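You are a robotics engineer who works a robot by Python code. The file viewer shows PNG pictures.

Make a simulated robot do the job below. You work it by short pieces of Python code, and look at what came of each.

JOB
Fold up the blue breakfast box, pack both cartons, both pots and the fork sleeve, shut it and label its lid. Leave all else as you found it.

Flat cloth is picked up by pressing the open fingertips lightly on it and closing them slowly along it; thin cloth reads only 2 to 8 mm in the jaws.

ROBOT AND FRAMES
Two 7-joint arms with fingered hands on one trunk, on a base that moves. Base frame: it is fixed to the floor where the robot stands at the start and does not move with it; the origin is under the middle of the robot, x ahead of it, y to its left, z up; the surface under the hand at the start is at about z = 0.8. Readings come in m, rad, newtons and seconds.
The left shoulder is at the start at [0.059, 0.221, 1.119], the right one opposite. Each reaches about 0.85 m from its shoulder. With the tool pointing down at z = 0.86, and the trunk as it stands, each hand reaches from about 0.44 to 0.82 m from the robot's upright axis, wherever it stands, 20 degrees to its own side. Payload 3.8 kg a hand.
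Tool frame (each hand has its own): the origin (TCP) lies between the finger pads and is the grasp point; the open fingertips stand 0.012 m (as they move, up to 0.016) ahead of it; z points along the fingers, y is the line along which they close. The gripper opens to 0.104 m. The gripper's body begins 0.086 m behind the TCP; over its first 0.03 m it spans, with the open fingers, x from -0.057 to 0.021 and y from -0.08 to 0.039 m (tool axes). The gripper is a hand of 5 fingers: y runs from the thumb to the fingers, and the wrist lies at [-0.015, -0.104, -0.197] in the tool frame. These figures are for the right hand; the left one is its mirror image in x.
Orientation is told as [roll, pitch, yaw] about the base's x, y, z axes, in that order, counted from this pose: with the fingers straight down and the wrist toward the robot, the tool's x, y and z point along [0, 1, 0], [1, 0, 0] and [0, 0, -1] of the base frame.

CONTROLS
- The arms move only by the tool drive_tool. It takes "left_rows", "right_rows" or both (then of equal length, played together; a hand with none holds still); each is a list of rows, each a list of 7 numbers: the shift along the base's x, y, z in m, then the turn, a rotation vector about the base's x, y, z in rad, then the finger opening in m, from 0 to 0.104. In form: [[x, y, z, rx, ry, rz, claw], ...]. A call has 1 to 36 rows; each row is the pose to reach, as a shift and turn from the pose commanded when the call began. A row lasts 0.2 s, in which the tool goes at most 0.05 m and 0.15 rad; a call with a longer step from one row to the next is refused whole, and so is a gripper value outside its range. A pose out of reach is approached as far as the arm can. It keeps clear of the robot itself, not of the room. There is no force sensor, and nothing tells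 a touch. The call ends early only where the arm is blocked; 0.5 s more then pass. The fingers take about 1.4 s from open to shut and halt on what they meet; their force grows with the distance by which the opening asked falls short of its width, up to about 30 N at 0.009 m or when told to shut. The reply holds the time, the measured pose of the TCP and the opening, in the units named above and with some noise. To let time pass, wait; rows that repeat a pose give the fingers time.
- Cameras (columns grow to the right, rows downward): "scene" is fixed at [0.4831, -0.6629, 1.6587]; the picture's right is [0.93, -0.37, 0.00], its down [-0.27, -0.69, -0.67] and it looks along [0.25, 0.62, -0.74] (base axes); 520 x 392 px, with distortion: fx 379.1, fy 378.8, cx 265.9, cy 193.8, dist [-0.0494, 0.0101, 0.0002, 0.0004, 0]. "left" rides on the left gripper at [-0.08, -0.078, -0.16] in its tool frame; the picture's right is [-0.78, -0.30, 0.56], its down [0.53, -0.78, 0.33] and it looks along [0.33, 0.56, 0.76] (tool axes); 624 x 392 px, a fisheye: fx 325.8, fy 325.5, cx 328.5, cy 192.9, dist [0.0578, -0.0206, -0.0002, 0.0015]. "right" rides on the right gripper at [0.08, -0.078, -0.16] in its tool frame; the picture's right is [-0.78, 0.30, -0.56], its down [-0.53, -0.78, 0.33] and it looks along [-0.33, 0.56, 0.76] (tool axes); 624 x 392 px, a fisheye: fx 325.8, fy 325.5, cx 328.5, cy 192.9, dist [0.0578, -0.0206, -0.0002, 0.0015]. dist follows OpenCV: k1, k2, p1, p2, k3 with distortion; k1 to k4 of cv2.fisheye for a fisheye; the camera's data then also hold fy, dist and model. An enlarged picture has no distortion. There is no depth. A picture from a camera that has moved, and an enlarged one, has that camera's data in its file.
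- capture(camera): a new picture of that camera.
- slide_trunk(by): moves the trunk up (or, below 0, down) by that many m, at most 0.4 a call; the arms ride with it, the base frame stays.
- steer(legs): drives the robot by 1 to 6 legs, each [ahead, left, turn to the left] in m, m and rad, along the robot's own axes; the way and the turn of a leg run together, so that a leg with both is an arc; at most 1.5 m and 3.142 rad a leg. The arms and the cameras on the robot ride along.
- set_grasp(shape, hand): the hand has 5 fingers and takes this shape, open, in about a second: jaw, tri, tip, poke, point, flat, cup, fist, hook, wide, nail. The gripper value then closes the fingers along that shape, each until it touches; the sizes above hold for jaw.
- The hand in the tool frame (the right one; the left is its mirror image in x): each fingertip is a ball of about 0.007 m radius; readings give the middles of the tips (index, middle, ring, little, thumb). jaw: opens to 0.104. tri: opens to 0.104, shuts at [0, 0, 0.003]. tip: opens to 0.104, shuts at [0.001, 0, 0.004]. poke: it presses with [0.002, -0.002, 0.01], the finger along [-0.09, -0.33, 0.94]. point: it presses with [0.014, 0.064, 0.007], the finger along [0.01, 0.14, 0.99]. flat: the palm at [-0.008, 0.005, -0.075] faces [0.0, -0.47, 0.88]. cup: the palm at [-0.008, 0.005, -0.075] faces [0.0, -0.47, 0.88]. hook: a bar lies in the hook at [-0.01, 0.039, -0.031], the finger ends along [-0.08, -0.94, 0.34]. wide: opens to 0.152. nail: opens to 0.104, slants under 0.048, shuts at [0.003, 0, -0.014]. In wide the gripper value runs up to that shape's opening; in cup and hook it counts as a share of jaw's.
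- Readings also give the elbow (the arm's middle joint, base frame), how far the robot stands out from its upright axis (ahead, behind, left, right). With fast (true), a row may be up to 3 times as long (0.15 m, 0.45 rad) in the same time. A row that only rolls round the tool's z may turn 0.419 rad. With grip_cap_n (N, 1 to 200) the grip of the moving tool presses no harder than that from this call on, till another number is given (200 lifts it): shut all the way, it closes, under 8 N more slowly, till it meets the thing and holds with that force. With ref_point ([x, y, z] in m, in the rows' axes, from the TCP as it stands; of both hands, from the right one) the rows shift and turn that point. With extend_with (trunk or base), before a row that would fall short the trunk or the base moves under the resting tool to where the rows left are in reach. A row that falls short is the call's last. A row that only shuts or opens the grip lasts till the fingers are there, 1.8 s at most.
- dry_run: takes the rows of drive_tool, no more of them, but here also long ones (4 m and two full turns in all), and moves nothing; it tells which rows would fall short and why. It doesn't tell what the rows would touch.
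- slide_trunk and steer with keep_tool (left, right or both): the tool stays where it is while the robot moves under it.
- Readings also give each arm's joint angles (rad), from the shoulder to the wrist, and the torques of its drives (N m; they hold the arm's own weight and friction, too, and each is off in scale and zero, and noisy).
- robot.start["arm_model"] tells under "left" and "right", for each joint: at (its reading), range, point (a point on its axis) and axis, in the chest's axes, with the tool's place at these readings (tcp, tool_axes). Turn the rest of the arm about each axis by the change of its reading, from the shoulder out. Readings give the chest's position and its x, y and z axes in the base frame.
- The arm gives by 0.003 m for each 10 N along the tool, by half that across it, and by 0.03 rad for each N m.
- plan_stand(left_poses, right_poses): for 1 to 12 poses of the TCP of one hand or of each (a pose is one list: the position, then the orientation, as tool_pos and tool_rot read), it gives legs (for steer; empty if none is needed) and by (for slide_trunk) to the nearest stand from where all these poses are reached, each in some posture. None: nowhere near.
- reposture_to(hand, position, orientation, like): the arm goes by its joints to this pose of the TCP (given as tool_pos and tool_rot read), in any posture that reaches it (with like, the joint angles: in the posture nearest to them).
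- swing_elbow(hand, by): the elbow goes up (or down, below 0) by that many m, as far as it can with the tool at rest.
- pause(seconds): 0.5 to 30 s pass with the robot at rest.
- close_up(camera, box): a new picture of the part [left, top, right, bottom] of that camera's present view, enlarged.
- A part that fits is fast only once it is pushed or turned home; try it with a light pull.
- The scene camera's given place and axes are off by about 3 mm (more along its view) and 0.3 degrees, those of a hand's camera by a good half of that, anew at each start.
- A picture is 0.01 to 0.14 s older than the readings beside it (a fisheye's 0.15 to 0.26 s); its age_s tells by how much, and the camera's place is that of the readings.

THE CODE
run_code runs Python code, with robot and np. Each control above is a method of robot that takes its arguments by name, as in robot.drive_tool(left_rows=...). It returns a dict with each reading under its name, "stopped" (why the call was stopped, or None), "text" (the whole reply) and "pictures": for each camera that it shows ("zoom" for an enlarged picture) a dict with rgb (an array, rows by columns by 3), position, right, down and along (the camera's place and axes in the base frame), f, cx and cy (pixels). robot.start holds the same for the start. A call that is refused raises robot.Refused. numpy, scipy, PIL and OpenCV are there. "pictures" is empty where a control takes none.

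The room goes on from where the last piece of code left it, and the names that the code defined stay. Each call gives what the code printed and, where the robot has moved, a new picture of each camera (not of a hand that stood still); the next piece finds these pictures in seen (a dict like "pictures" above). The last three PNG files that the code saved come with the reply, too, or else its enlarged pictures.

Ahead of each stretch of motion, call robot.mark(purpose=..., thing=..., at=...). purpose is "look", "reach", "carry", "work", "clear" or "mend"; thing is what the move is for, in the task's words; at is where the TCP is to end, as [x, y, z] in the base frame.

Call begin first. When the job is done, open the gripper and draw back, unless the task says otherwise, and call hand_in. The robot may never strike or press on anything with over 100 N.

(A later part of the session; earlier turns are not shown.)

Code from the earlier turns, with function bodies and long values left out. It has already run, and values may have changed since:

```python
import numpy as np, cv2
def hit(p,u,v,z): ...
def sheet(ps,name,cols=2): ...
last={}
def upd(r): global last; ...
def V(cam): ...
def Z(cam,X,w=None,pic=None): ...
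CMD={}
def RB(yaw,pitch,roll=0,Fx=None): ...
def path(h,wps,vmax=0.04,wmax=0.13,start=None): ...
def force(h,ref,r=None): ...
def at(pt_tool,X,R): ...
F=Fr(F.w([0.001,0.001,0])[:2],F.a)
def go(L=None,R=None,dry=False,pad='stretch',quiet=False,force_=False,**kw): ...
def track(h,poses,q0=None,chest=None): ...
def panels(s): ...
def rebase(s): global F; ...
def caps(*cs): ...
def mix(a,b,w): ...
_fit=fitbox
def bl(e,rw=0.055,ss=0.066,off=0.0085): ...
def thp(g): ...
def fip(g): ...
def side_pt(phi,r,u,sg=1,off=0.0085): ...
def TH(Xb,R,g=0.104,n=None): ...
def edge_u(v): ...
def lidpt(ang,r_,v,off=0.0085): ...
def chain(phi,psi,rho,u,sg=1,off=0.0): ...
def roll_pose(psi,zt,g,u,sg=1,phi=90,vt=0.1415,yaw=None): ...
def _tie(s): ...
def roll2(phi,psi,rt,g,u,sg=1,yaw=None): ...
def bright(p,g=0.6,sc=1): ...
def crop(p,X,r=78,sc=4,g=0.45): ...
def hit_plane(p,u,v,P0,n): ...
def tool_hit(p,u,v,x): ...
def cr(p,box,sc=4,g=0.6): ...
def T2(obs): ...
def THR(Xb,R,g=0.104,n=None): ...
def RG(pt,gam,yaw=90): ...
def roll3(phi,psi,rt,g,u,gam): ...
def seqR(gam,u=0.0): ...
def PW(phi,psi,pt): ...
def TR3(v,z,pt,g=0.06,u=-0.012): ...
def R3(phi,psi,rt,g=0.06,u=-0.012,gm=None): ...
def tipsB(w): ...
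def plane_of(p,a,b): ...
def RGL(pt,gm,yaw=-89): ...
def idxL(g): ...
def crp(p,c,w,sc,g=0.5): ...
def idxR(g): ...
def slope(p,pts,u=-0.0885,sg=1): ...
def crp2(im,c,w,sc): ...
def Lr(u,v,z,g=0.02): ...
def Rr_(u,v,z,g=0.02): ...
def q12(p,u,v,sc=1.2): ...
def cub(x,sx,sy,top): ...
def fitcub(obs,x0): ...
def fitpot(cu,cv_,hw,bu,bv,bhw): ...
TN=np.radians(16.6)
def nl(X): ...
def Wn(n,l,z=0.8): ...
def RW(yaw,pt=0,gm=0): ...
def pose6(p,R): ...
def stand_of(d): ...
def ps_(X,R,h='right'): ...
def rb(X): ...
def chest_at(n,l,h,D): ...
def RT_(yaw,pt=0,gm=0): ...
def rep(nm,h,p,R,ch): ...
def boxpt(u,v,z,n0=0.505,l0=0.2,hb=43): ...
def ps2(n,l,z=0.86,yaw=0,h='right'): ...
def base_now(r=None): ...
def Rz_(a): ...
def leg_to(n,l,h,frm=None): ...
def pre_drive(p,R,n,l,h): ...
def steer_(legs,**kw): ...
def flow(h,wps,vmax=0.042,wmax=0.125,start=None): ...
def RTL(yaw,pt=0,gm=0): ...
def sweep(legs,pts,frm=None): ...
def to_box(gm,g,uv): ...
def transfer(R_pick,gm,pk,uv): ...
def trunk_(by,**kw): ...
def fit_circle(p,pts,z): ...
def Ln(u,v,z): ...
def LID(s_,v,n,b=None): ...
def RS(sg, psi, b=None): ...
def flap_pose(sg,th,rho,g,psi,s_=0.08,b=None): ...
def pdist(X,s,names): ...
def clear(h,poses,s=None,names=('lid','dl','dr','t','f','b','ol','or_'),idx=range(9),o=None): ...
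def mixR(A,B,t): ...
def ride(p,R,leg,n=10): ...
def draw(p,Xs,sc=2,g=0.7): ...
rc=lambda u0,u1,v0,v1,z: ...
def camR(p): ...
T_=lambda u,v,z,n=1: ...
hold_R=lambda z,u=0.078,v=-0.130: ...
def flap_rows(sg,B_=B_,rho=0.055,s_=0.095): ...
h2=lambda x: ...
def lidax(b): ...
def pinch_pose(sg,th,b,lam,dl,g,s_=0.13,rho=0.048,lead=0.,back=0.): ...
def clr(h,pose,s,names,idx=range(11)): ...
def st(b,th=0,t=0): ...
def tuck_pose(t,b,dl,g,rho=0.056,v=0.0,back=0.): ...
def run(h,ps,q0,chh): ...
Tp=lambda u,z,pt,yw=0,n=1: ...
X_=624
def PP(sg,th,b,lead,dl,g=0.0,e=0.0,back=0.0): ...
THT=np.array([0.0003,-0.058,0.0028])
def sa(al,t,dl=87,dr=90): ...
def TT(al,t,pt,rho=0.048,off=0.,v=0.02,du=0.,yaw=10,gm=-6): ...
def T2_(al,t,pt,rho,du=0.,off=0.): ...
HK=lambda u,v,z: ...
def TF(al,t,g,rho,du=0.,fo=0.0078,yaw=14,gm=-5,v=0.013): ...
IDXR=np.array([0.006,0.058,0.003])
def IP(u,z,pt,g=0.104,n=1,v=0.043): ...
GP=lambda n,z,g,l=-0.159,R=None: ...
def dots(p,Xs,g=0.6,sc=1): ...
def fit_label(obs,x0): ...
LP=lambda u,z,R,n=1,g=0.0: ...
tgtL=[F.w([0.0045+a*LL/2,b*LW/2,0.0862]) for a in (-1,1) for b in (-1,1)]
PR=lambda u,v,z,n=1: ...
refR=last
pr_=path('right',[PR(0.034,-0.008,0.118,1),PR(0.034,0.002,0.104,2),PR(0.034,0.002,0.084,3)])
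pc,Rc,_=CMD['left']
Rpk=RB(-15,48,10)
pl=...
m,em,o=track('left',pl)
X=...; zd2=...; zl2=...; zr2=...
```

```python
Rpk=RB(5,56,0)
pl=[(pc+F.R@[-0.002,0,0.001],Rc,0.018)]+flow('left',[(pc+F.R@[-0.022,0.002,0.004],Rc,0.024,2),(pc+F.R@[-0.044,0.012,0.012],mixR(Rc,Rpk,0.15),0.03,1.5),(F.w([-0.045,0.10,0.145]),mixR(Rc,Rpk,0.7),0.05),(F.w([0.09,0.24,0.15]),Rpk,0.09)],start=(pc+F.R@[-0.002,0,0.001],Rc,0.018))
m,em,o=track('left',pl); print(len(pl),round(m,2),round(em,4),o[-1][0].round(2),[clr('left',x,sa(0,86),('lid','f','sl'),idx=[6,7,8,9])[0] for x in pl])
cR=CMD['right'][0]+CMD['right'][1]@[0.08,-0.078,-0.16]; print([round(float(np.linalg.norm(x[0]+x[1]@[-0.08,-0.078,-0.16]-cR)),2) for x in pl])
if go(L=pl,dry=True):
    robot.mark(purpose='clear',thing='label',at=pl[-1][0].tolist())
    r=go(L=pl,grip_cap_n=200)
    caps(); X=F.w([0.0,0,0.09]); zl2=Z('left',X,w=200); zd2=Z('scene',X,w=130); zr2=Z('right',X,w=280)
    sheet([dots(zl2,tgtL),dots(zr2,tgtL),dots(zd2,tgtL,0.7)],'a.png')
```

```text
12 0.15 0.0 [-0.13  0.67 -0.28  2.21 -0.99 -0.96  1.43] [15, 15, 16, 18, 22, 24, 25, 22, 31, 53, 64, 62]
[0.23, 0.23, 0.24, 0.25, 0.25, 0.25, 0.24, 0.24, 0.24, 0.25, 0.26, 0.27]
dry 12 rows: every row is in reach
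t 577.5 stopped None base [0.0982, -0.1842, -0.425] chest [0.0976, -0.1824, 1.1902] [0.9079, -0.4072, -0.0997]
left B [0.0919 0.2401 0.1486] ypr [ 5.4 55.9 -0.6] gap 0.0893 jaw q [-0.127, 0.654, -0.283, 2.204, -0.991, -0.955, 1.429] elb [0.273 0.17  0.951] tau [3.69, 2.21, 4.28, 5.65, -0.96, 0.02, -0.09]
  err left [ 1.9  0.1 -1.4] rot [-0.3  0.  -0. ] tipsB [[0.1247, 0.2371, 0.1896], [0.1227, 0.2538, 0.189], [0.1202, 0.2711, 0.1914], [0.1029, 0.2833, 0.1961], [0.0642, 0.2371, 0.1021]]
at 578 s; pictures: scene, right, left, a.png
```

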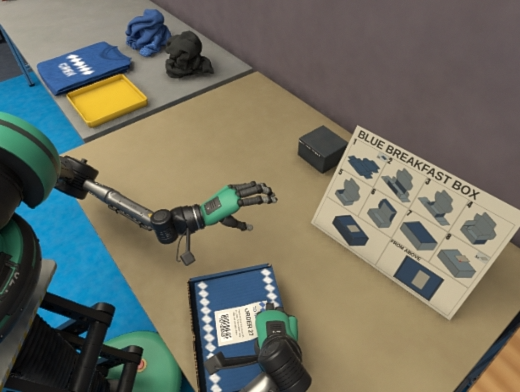

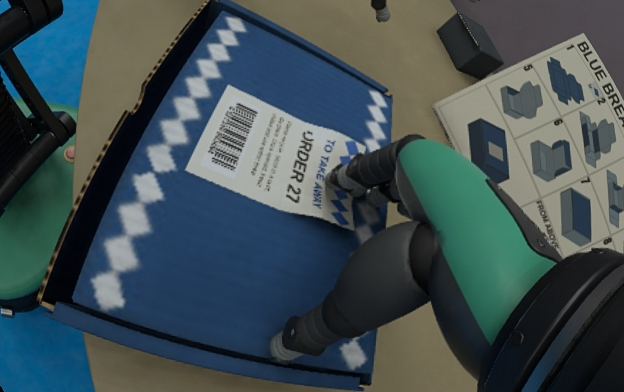

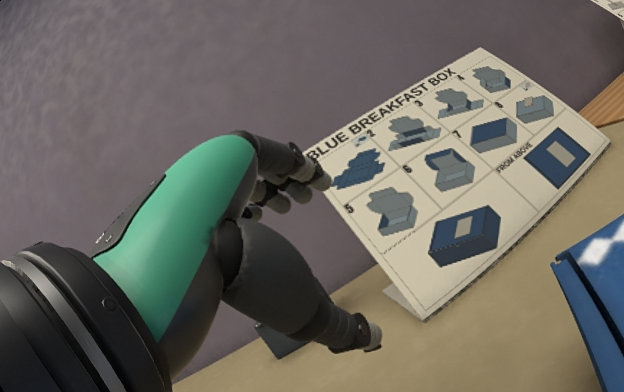

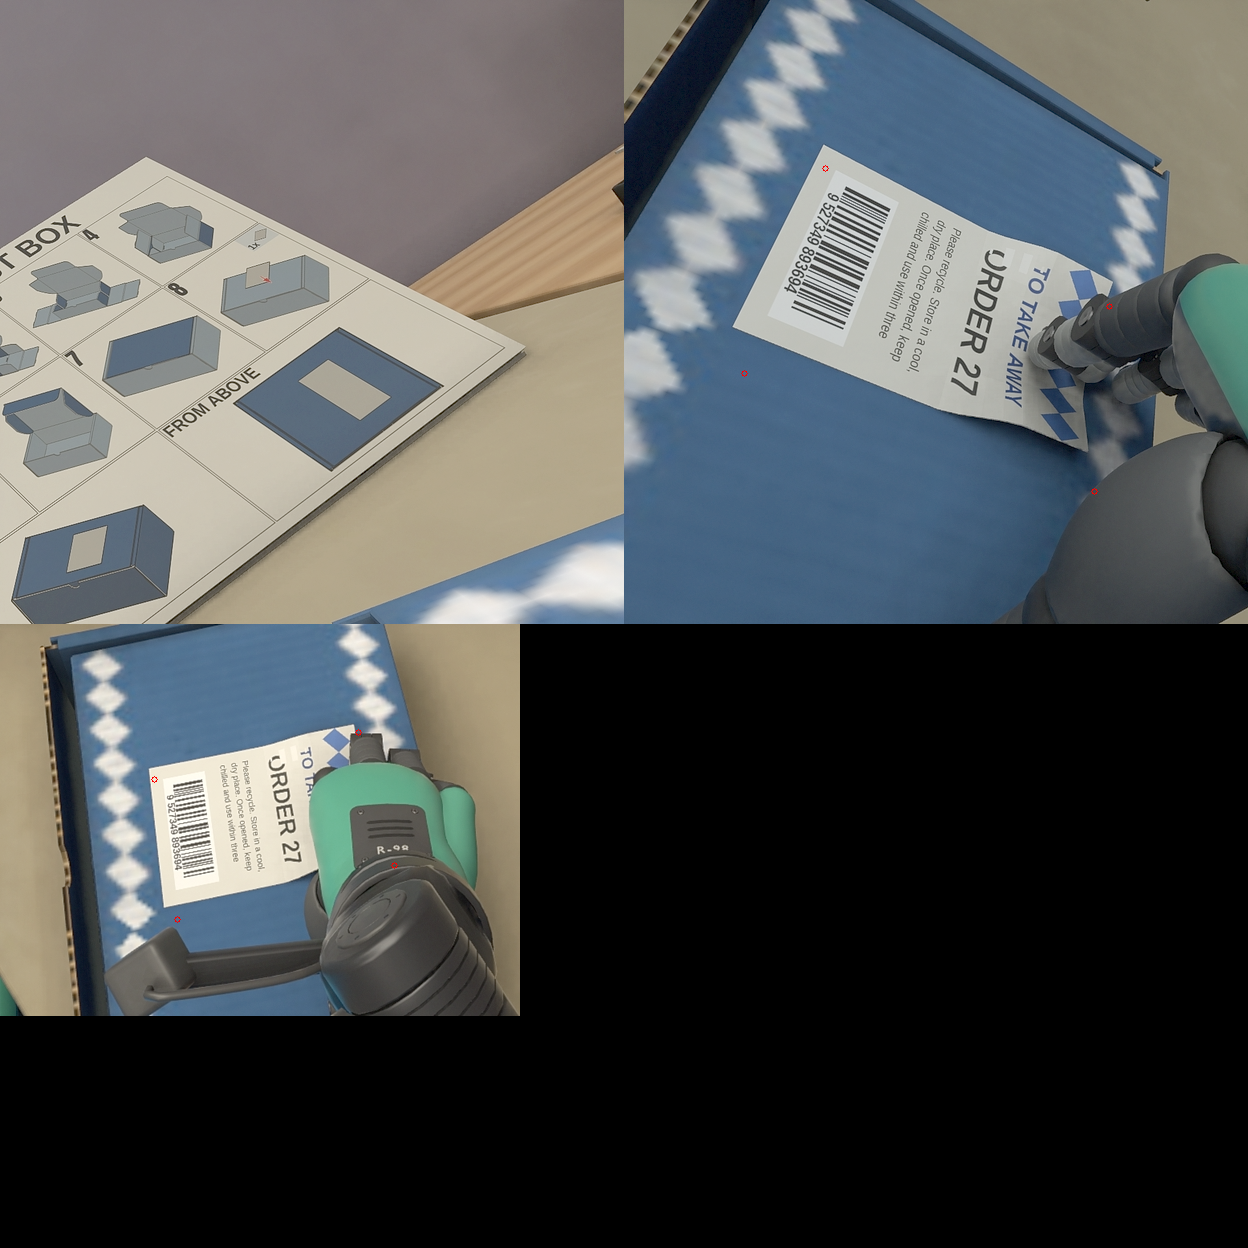

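```python
pr_=path('right',[PR(0.034,0.002,0.100,2),PR(0.02,-0.005,0.122,1)])
robot.mark(purpose='work',thing='label (press it on)',at=PR(-0.005,0.003,0.088)[0].tolist())
r=go(R=pr_)
caps(); X=F.w([0.01,0,0.09]); zd2=Z('scene',X,w=110); zr2=Z('right',X,w=260)
sheet([dots(zr2,tgtL,0.6,2)],'a.png',cols=1); sheet([dots(zd2,tgtL,0.7)],'b.png',cols=1)
```

```text
t 578.6 stopped None base [0.0981, -0.1843, -0.425] chest [0.0965, -0.1826, 1.1901] [0.9077, -0.4073, -0.1006]
right B [ 0.013  -0.0633  0.126 ] ypr [77.6 -1.8  3.8] gap 0.1028 jaw q [1.203, 0.391, -1.011, 1.299, 1.559, -1.435, -0.876] elb [ 0.239 -0.585  1.072] tau [19.55, -1.11, 7.05, 3.13, 0.49, 0.23, -0.02]
  err right [-1.  -0.4 -0.6] rot [ 0.1 -0.2 -0.4] tipsB [[0.018, -0.0085, 0.121], [0.0359, -0.0089, 0.1198], [0.0533, -0.0113, 0.1226], [0.0668, -0.0185, 0.1394], [0.0004, -0.1217, 0.1255]]
at 579 s; pictures: scene, right, a.png, b.png
```

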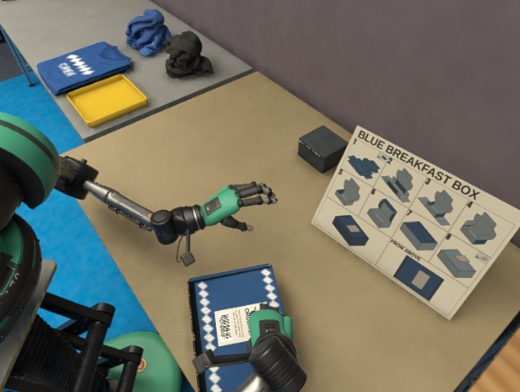

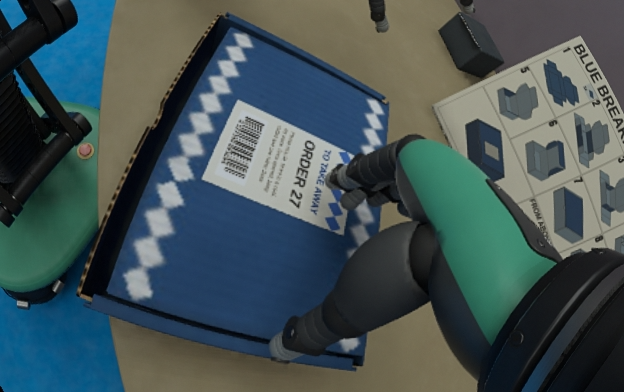

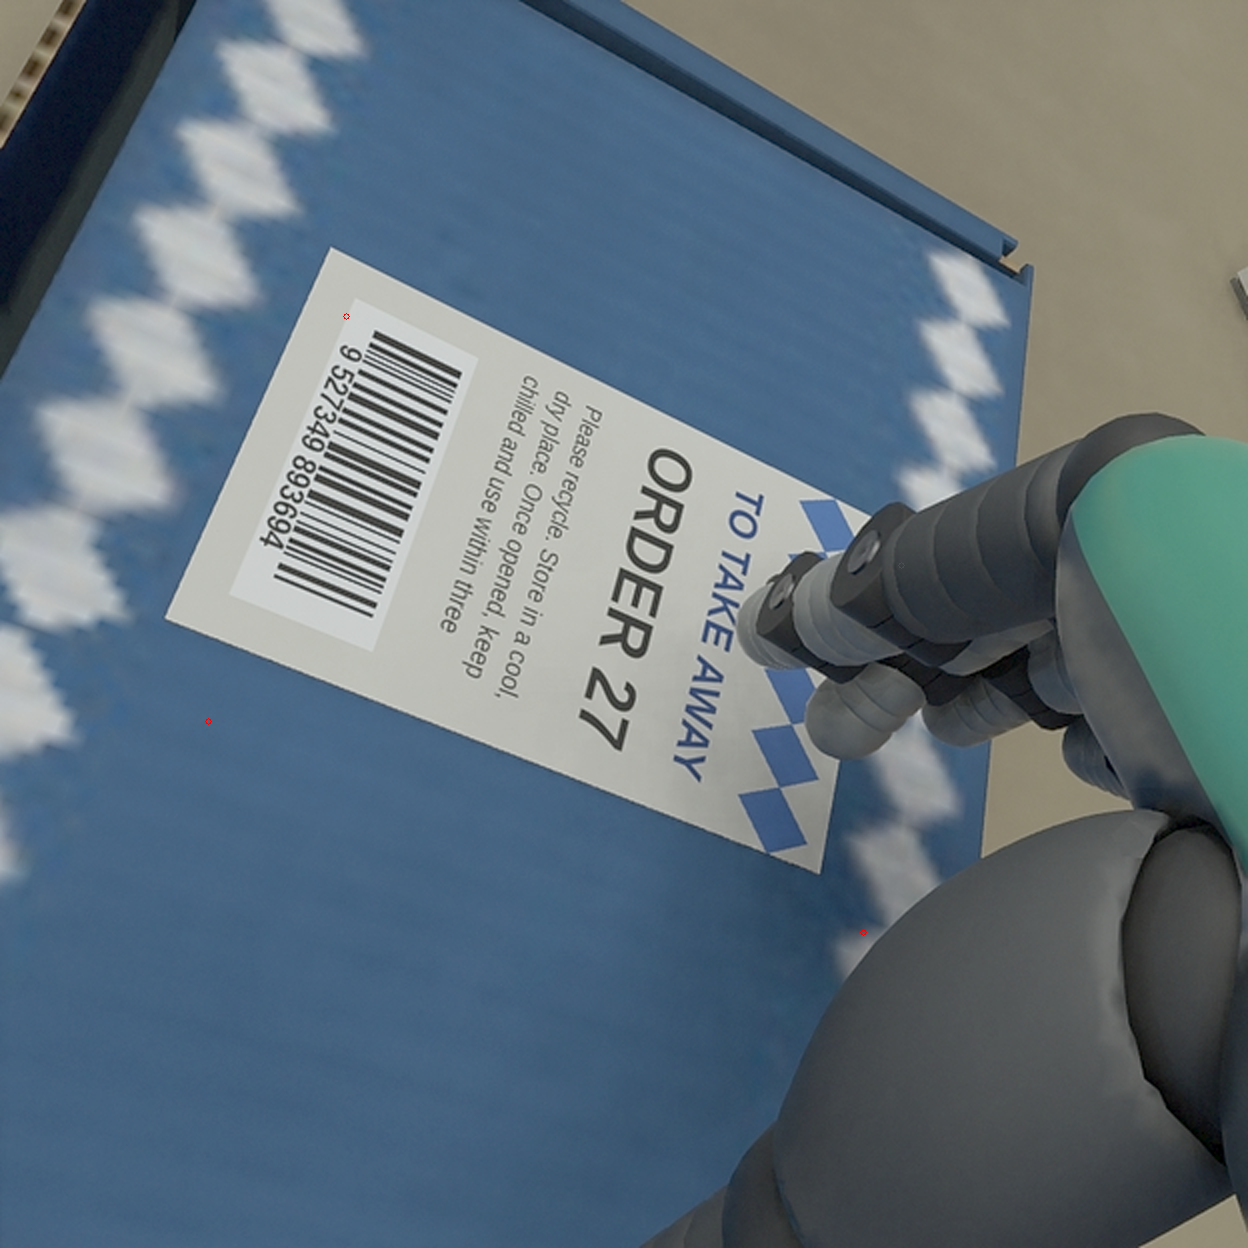

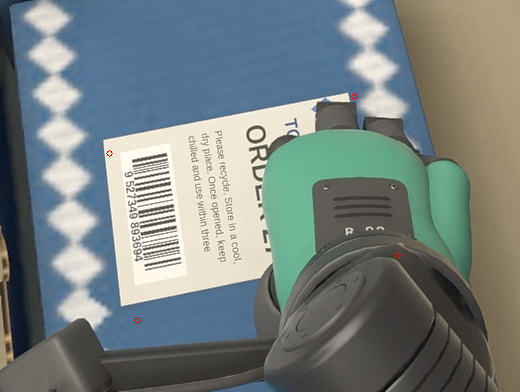

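```python
cs={k:F.b(hit(zr2,h2(u),h2(v),0.8862)) for k,(u,v) in dict(NL=(331,247),NR=(165,618),FR=(820,874)).items()}; print({k:v.round(4) for k,v in cs.items()})
eu=(cs['FR']-cs['NR']); eu/=np.linalg.norm(eu); ev=np.array([-eu[1],eu[0],0]); c0=(cs['NL']+cs['FR'])/2; print(c0.round(4),np.degrees(np.arctan2(eu[1],eu[0])))
Rpp=RG(-3,-7,80); MID=np.array([-0.0107,0.058,0.0045])
def PM(a,b,z): X=c0+a*eu+b*ev; X[2]=z; return (at(MID,F.w(X),Rpp),Rpp,0.104)
spots=[(0,0),(-0.034,0),(-0.034,0.029),(0,0.029),(0.033,0.029),(0.033,-0.029),(0,-0.029),(-0.034,-0.029)]
rows=[]
for i,(a,b) in enumerate(spots):
    if i==5: rows.append(PM(a,0,0.106))
    rows+=[PM(a,b,0.104),PM(a,b,0.093),PM(a,b,0.0855),PM(a,b,0.0855),PM(a,b,0.103)]
pr_=path('right',rows,vmax=0.045); print(len(pr_))
m,em,o=track('right',pr_); print(m,em)
refR=last
robot.mark(purpose='work',thing='label (press it on)',at=rows[-2][0].tolist())
k=len(path('right',rows[:9],vmax=0.045))
r=go(R=pr_[:k]); print(force('right',refR))
caps('right'); zr2=Z('right',X,w=300); sheet([dots(zr2,tgtL,0.6,1)],'a.png',cols=1)
```

```text
{'NL': array([-0.0587,  0.0503,  0.0862]), 'NR': array([-0.063 , -0.0252,  0.0862]), 'FR': array([ 0.0517, -0.0305,  0.0862])}
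[-0.0035  0.0099  0.0862] -2.637692038710677
41
0.5641563244633323 3.754115844545067e-08
t 580.7 stopped None base [0.0981, -0.1843, -0.425] chest [0.096, -0.1825, 1.1899] [0.9077, -0.4073, -0.1003]
right B [-0.0588 -0.0439  0.0983] ypr [79.8 -2.4  6.7] gap 0.1021 jaw q [1.077, 0.522, -1.038, 1.592, 1.559, -1.401, -0.756] elb [ 0.204 -0.604  1.051] tau [12.78, 0.16, 4.93, 2.3, -0.04, 0.16, -0.04]
  err right [-1.4 -0.5  4. ] rot [ 0.5 -0.4 -0.2] tipsB [[-0.0561, 0.0111, 0.0931], [-0.0383, 0.0112, 0.091], [-0.0207, 0.0095, 0.0929], [-0.0061, 0.0028, 0.109], [-0.0694, -0.1027, 0.0984]]
[ 0.2 -2.1 11.1]
at 581 s; pictures: scene, right, a.png
```

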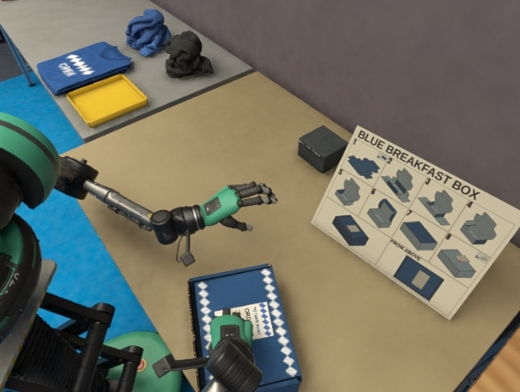

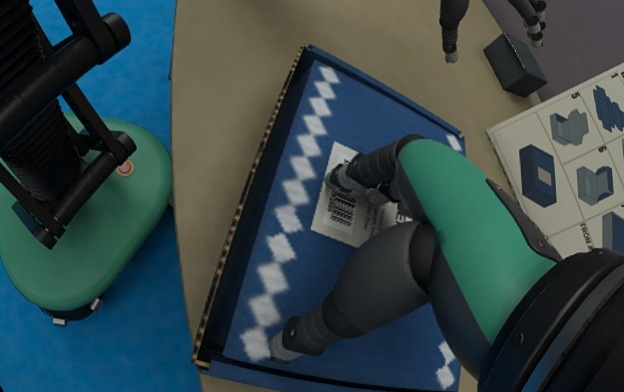

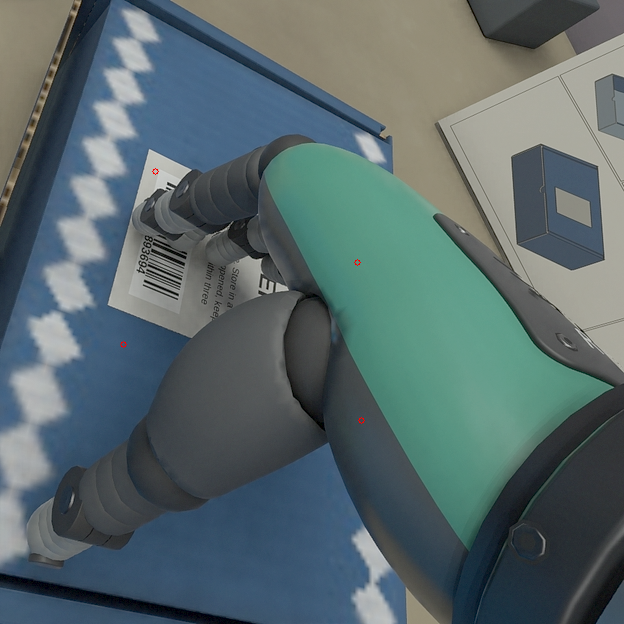

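```python
Rw_=RG(0,-8,50); waitR=(F.w([-0.05,-0.24,0.19]),Rw_,0.104)
rest=pr_[k:]
r=go(R=rest[:-1],quiet=True)
out=flow('right',[(rest[-1][0]+[0,0,0.012],Rpp,0.104,1.5),waitR])
robot.mark(purpose='clear',thing='labelled box',at=waitR[0].tolist())
r=go(R=out)
caps(); zs=Z('scene',F.w([0.0,0.0,0.07]),w=180); zR=Z('right',F.w([-0.02,-0.02,0.07]),w=300); zs2=Z('scene',F.w([0,0.01,0.086]),w=88)
sheet([bright(zR,0.6,2)],'a.png',cols=1); sheet([bright(zs,0.7),bright(zs2,0.7)],'b.png')
```

```text
t 589.1 stopped None base [0.0981, -0.1843, -0.425] chest [0.0969, -0.1831, 1.1912] [0.9079, -0.4072, -0.0994]
right B [-0.0497 -0.2422  0.1902] ypr [49.7  0.1  8. ] gap 0.1031 jaw q [1.091, 0.916, -0.784, 1.585, 1.709, -1.417, -0.595] elb [ 0.115 -0.671  1.099] tau [15.57, 2.02, 8.17, 2.49, 0.4, 0.43, -0.04]
  err right [ 0.3 -2.2  0.2] rot [ 0.1 -0.1 -0.3] tipsB [[-0.0197, -0.1957, 0.1876], [-0.0041, -0.2044, 0.1844], [0.0102, -0.2148, 0.1868], [0.0208, -0.2286, 0.2018], [-0.0883, -0.2877, 0.1877]]
at 589 s; pictures: scene, right, a.png, b.png
```

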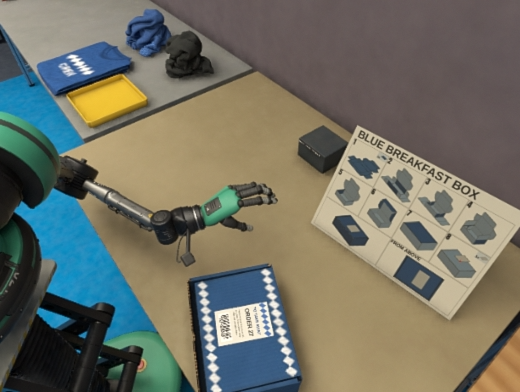

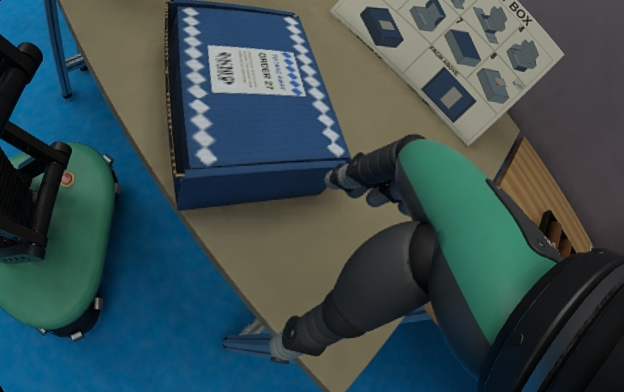

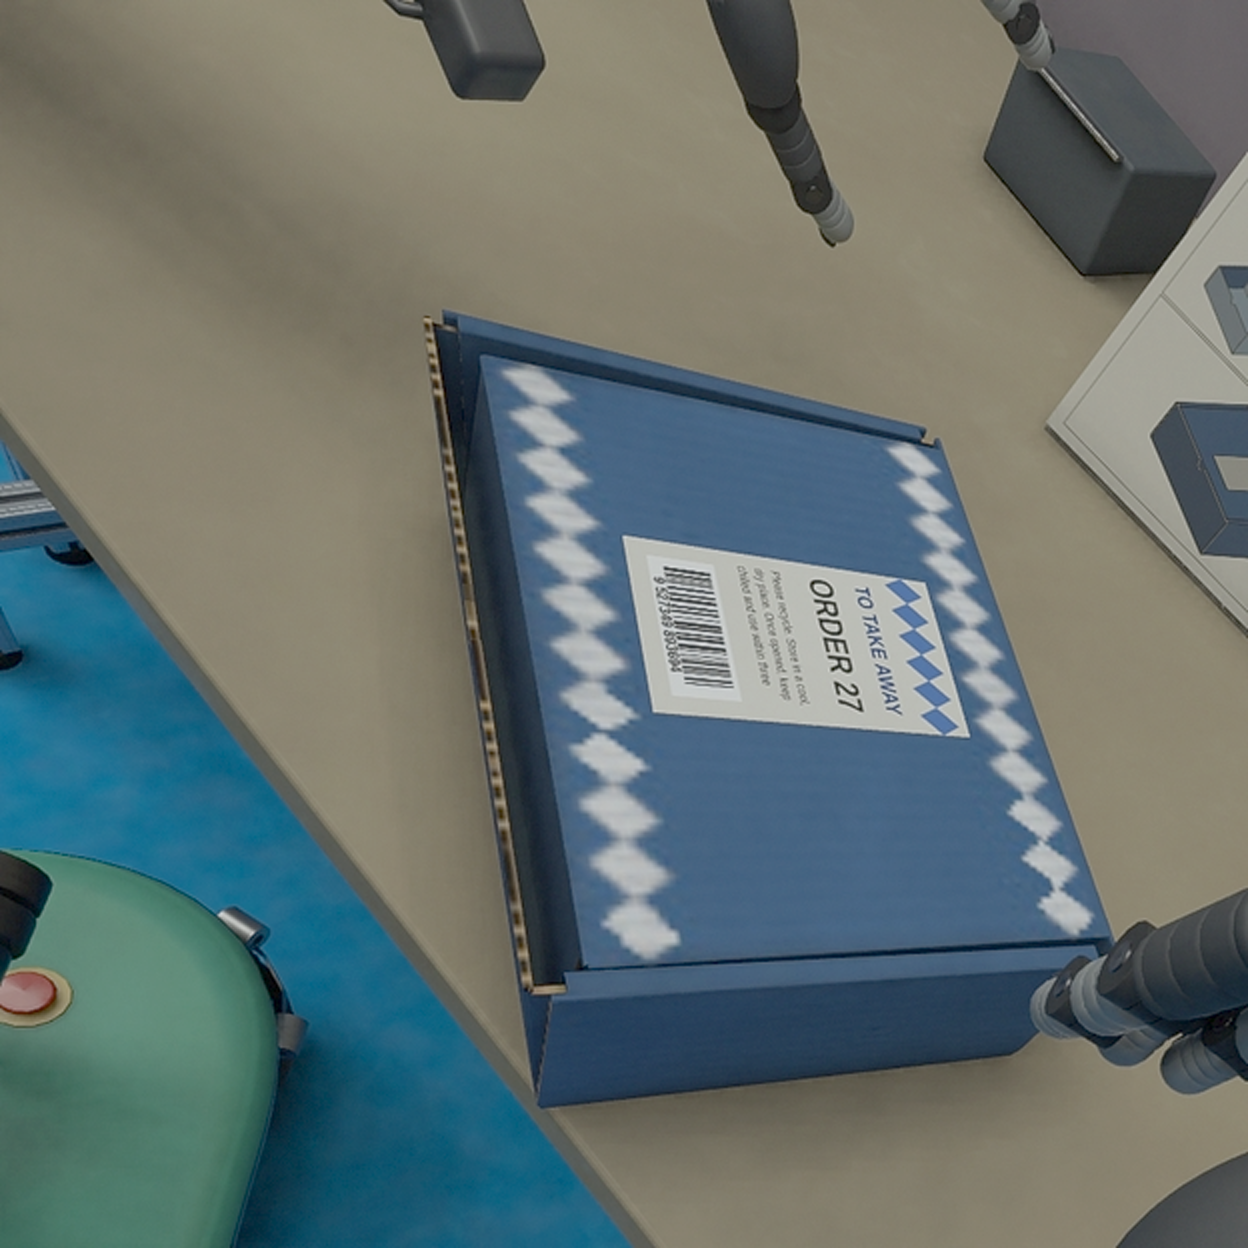

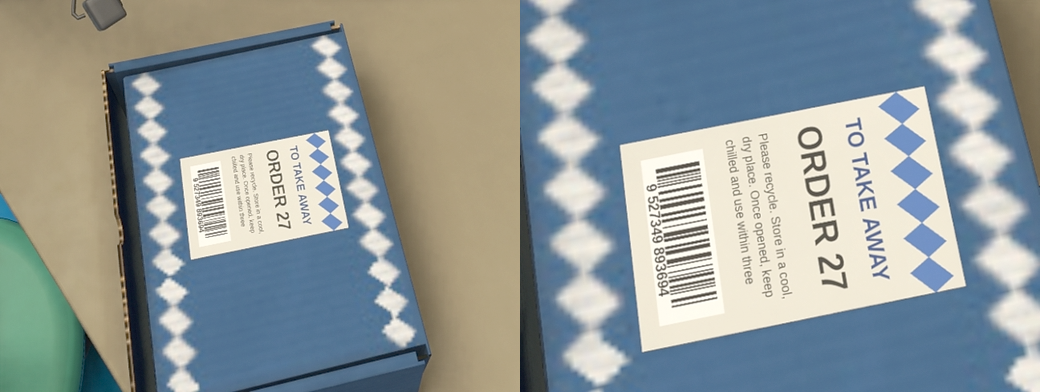

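```python
pts=[(zR,h2(429),h2(318),'f',0.0822,-0.1305),(zR,h2(527),h2(990),'f',0.0822,0.1305),(zR,h2(540),h2(1107),'or_',0,-0.093),(zR,h2(938),h2(440),'b',0.084,0.1305),(zR,h2(481),h2(356),'lid',0.18,0.1235),(zR,h2(583),h2(966),'lid',0.18,-0.1235),
(zs,104,72,'f',0.0822,-0.1305),(zs,342,24,'b',0.084,0.1305),(zs,430,354,'b',0.084,-0.1305),(zs,124,77,'lid',0.18,0.1235)]
s=_fit(sa(0,86),['du','dv','yaw','lid','f','b'],pts,())
P=panels(s); print('alpha',180-s['b']-s['lid'],[nl(F.w((P['base'][0]@[a,b,0,1])[:3])).round(3) for a,b in P['base'][1]])
lab=[np.linalg.inv(P['lid'][0])@np.r_[F.b(hit(zR,h2(u),h2(v),0.8862)),1] for u,v in ((623,535),(653,712),(970,738),(924,582))]; print('label on lid (s,v)',np.array(lab)[:,:2].round(4).tolist(),np.mean(lab,0)[:2].round(4))
BS=rebase(s); print(np.degrees(F.a-TN))
Rpu=RG(28,-5,22); dirn=np.array([np.cos(np.radians(22)),np.sin(np.radians(22)),0])
TP=lambda X,n=1:(at(THT,F.w(X),Rpu),Rpu,0.104,n)
c_=np.array([-0.104,-0.075,0.05])
app=flow('right',[TP([-0.135,-0.17,0.115]),TP(c_-0.022*dirn,2)])
push=path('right',[TP(c_-0.002*dirn,2),TP(c_+0.055*dirn,6)],start=app[-1])
end=(F.w([-0.08,-0.2,0.21]),RG(15,-8,35),0.104)
back=flow('right',[TP(c_+0.03*dirn+[0,0,0.02],1.5),TP(c_+0.015*dirn+[0,-0.02,0.08],1.5),end],start=push[-1])
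m,em,o=track('right',app+push+back); print(len(app),len(push),len(back),round(m,2),round(em,4)); print(clear('right',app,names=('lid','f','or_','sr')))
print(F.b(push[-1][0]+Rpu@[-0.043,0.057,-0.019]).round(3),F.b(push[-1][0]+Rpu@IDXR).round(3))
go(R=app+push+back,dry=True)
```

```text
{'du': np.float64(-0.0038), 'dv': np.float64(-0.0011), 'yaw': np.float64(-1.8), 'lid': np.float64(94.5), 'f': np.float64(84.3), 'b': np.float64(87.0)} rms mm 2.02
alpha -1.5360363777959378 [array([ 0.294, -0.572]), array([ 0.458, -0.652]), array([ 0.575, -0.413]), array([ 0.41 , -0.333])]
label on lid (s,v) [[0.1434, 0.0383], [0.1468, -0.0373], [0.0317, -0.0395], [0.0287, 0.0377]] [ 0.0877 -0.0002]
-25.95651108403393
9 8 7 0.18 0.0
110(0) 108(0) 102(0) 94(0) 85(6) 60(6) 39(6) 26(6) 15(0)
[ 0.05  -0.061  0.12 ] [ 0.04  -0.011  0.105]
dry 24 rows: every row is in reach
at 589 s; pictures: scene
```

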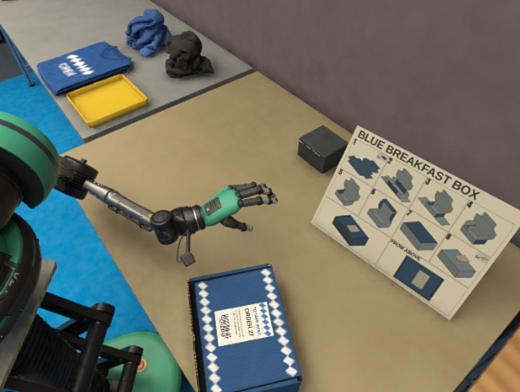

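```python
robot.mark(purpose='reach',thing='box (front wall)',at=app[-1][0].tolist())
r=go(R=app,quiet=True)
robot.mark(purpose='work',thing='box (push it in from the table edge)',at=push[-1][0].tolist())
r=go(R=push)
robot.mark(purpose='clear',thing='box',at=end[0].tolist())
r=go(R=back)
caps(); zs=Z('scene',F.w([0.04,0.02,0.07]),w=190); zR=Z('right',F.w([0.03,0.0,0.07]),w=300); zL=Z('left',F.w([0.08,0.12,0.06]),w=300)
sheet([bright(zR,0.6,2)],'a.png',cols=1); sheet([bright(zs,0.7),bright(zL,0.6)],'b.png')
```

```text
t 594.0 stopped None base [0.0982, -0.1843, -0.425] chest [0.0986, -0.1831, 1.1886] [0.9076, -0.4072, -0.1023]
right B [-0.0072 -0.0371  0.0806] ypr [22.1 27.8  4.8] gap 0.1031 jaw q [0.492, 0.675, -0.822, 2.037, 0.422, -0.649, 0.44] elb [ 0.076 -0.596  0.968] tau [11.25, 0.7, 6.38, 5.29, -0.19, 0.96, 0.01]
  err right [-0.7 -0.9  0.9] rot [-0.3  0.1 -0. ] tipsB [[0.0365, -0.0119, 0.1034], [0.0477, -0.0268, 0.1039], [0.053, -0.0431, 0.1066], [0.0492, -0.0621, 0.1191], [-0.0557, -0.057, 0.0522]]
t 595.9 stopped None base [0.0982, -0.1843, -0.425] chest [0.0984, -0.1834, 1.1886] [0.9076, -0.4071, -0.1023]
right B [-0.0809 -0.2008  0.212 ] ypr [35.1 15.4  7.7] gap 0.1011 jaw q [0.707, 1.262, -0.545, 2.079, 1.74, -0.904, -0.278] elb [ 0.006 -0.681  1.114] tau [10.94, 4.03, 7.99, 1.56, 0.28, 0.65, -0.02]
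  err right [-0.9 -0.8  2. ] rot [-0.1 -0.5 -0. ] tipsB [[-0.0411, -0.1642, 0.2238], [-0.0267, -0.1759, 0.2224], [-0.0171, -0.1902, 0.2245], [-0.0135, -0.2084, 0.2382], [-0.1263, -0.2328, 0.1943]]
at 596 s; pictures: scene, right, a.png, b.png
```

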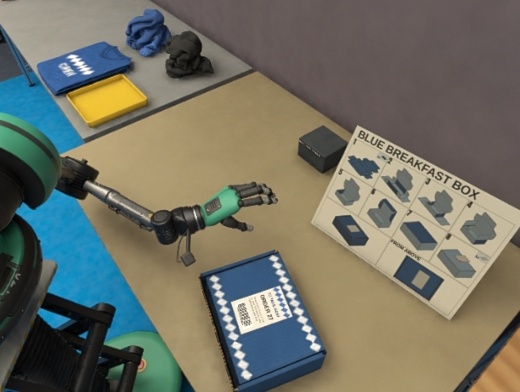

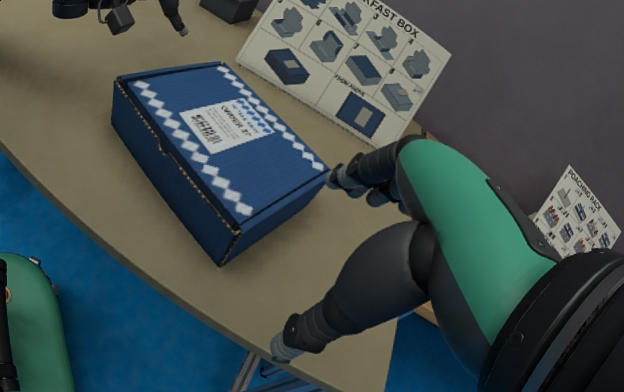

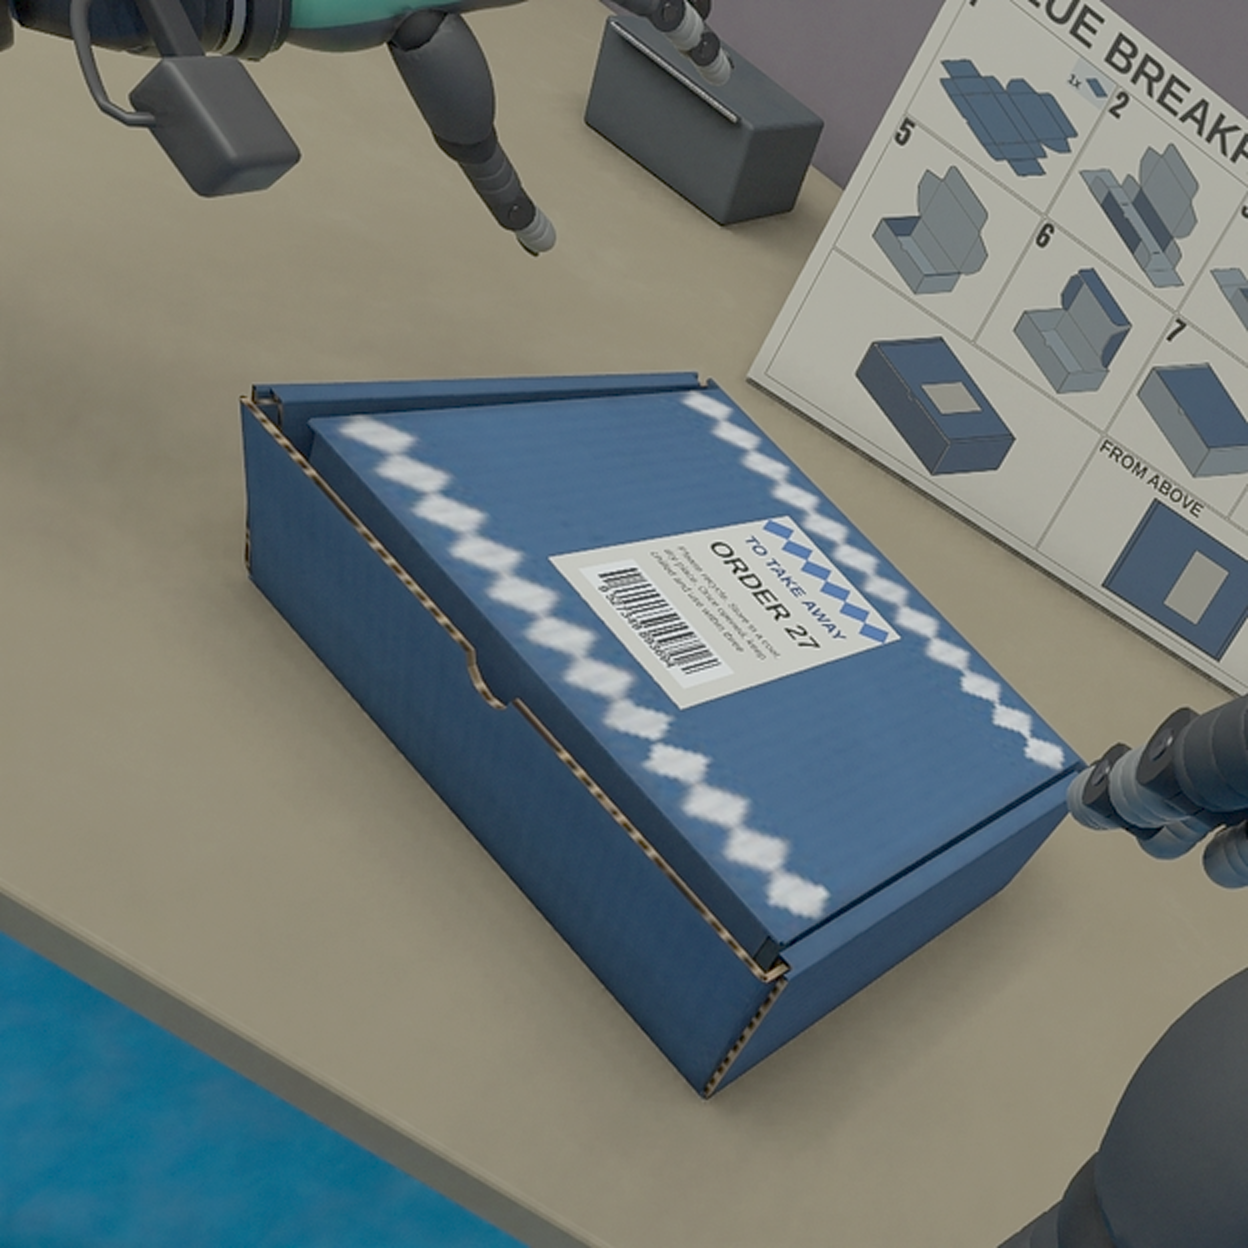

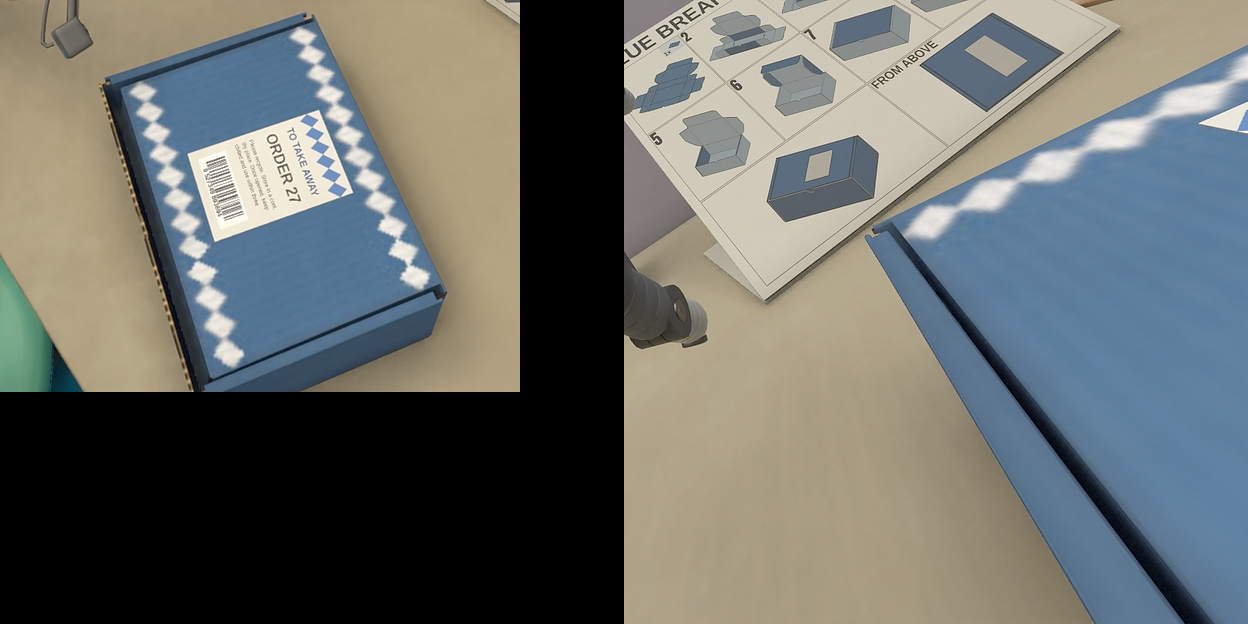

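```python
endL=(F.w([0.11,0.39,0.21]),RB(18,54,0),0.104)
pl=flow('left',[endL])
robot.mark(purpose='clear',thing='box',at=endL[0].tolist())
r=go(L=pl)
upd(robot.pause(seconds=5))
caps(); zR2=Z('right',F.w([0.03,0.0,0.07]),w=300); zs2=Z('scene',F.w([0.04,0.02,0.07]),w=190)
sheet([bright(zR2,0.6),bright(zs2,0.7)],'a.png'); sheet([bright(V('scene'),0.9,2)],'b.png',cols=1)
```

```text
t 597.9 stopped None base [0.0982, -0.1843, -0.425] chest [0.0979, -0.1829, 1.19] [0.9078, -0.4073, -0.1001]
left B [0.1074 0.39   0.2101] ypr [18.2 54.  -0.3] gap 0.0965 jaw q [-0.321, 0.834, 0.19, 2.272, -0.609, -0.979, 1.356] elb [0.265 0.225 1.   ] tau [3.18, 4.71, 6.05, 4.41, -0.84, 0.29, -0.19]
  err left [-2.6 -0.   0.1] rot [-0.2 -0.  -0.1] tipsB [[0.1445, 0.3952, 0.2562], [0.1404, 0.4124, 0.2556], [0.1321, 0.4271, 0.2574], [0.1119, 0.4363, 0.267], [0.0742, 0.3793, 0.1619]]
at 606 s; pictures: scene, left, a.png, b.png
```

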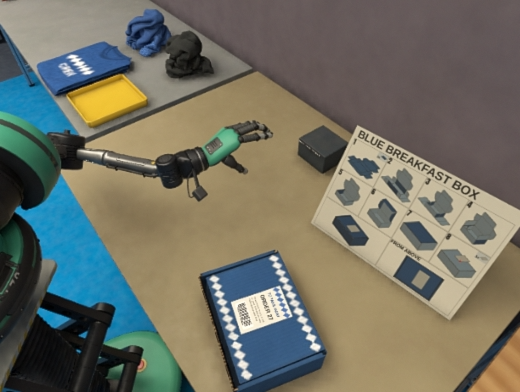

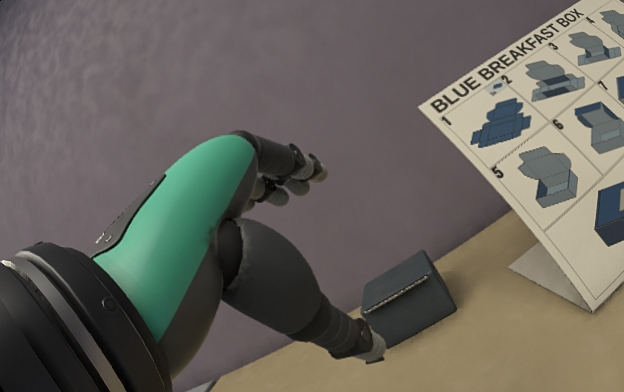

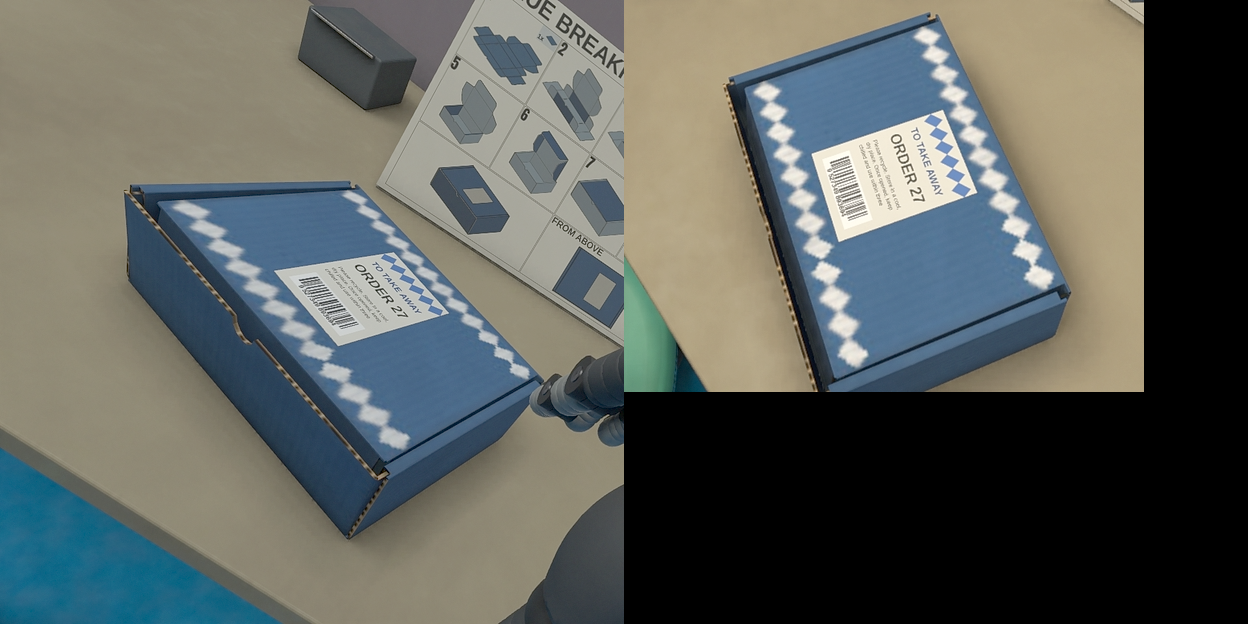

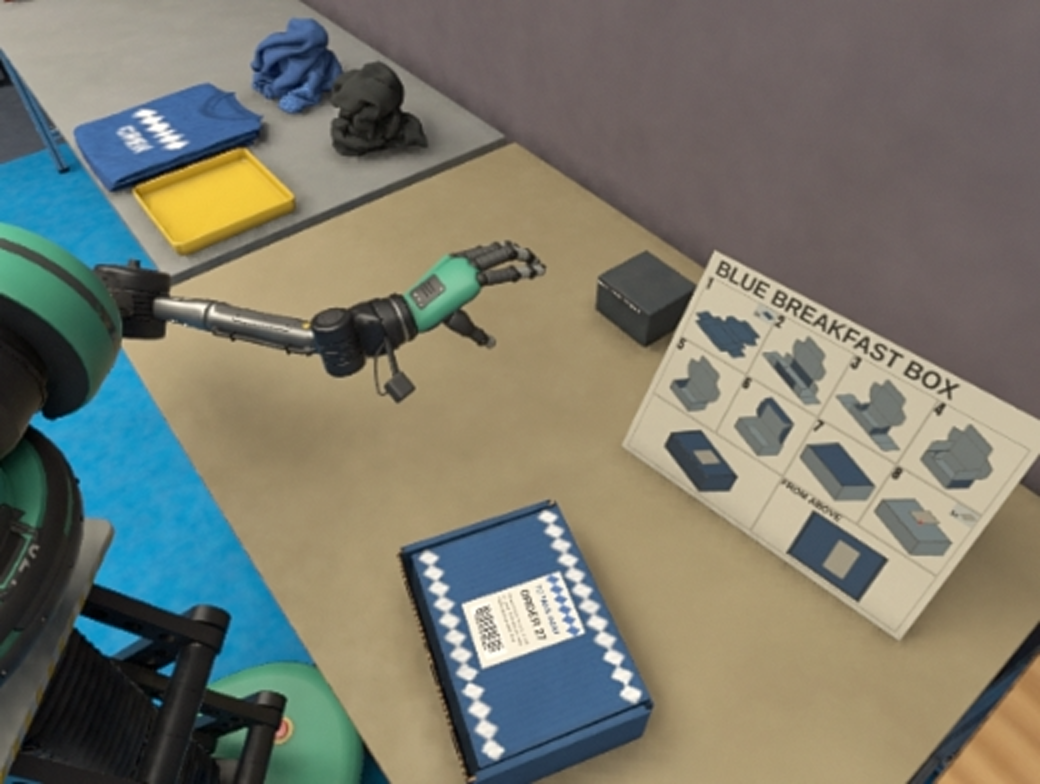

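Request:
hand_in()

```text
Handed in.
```

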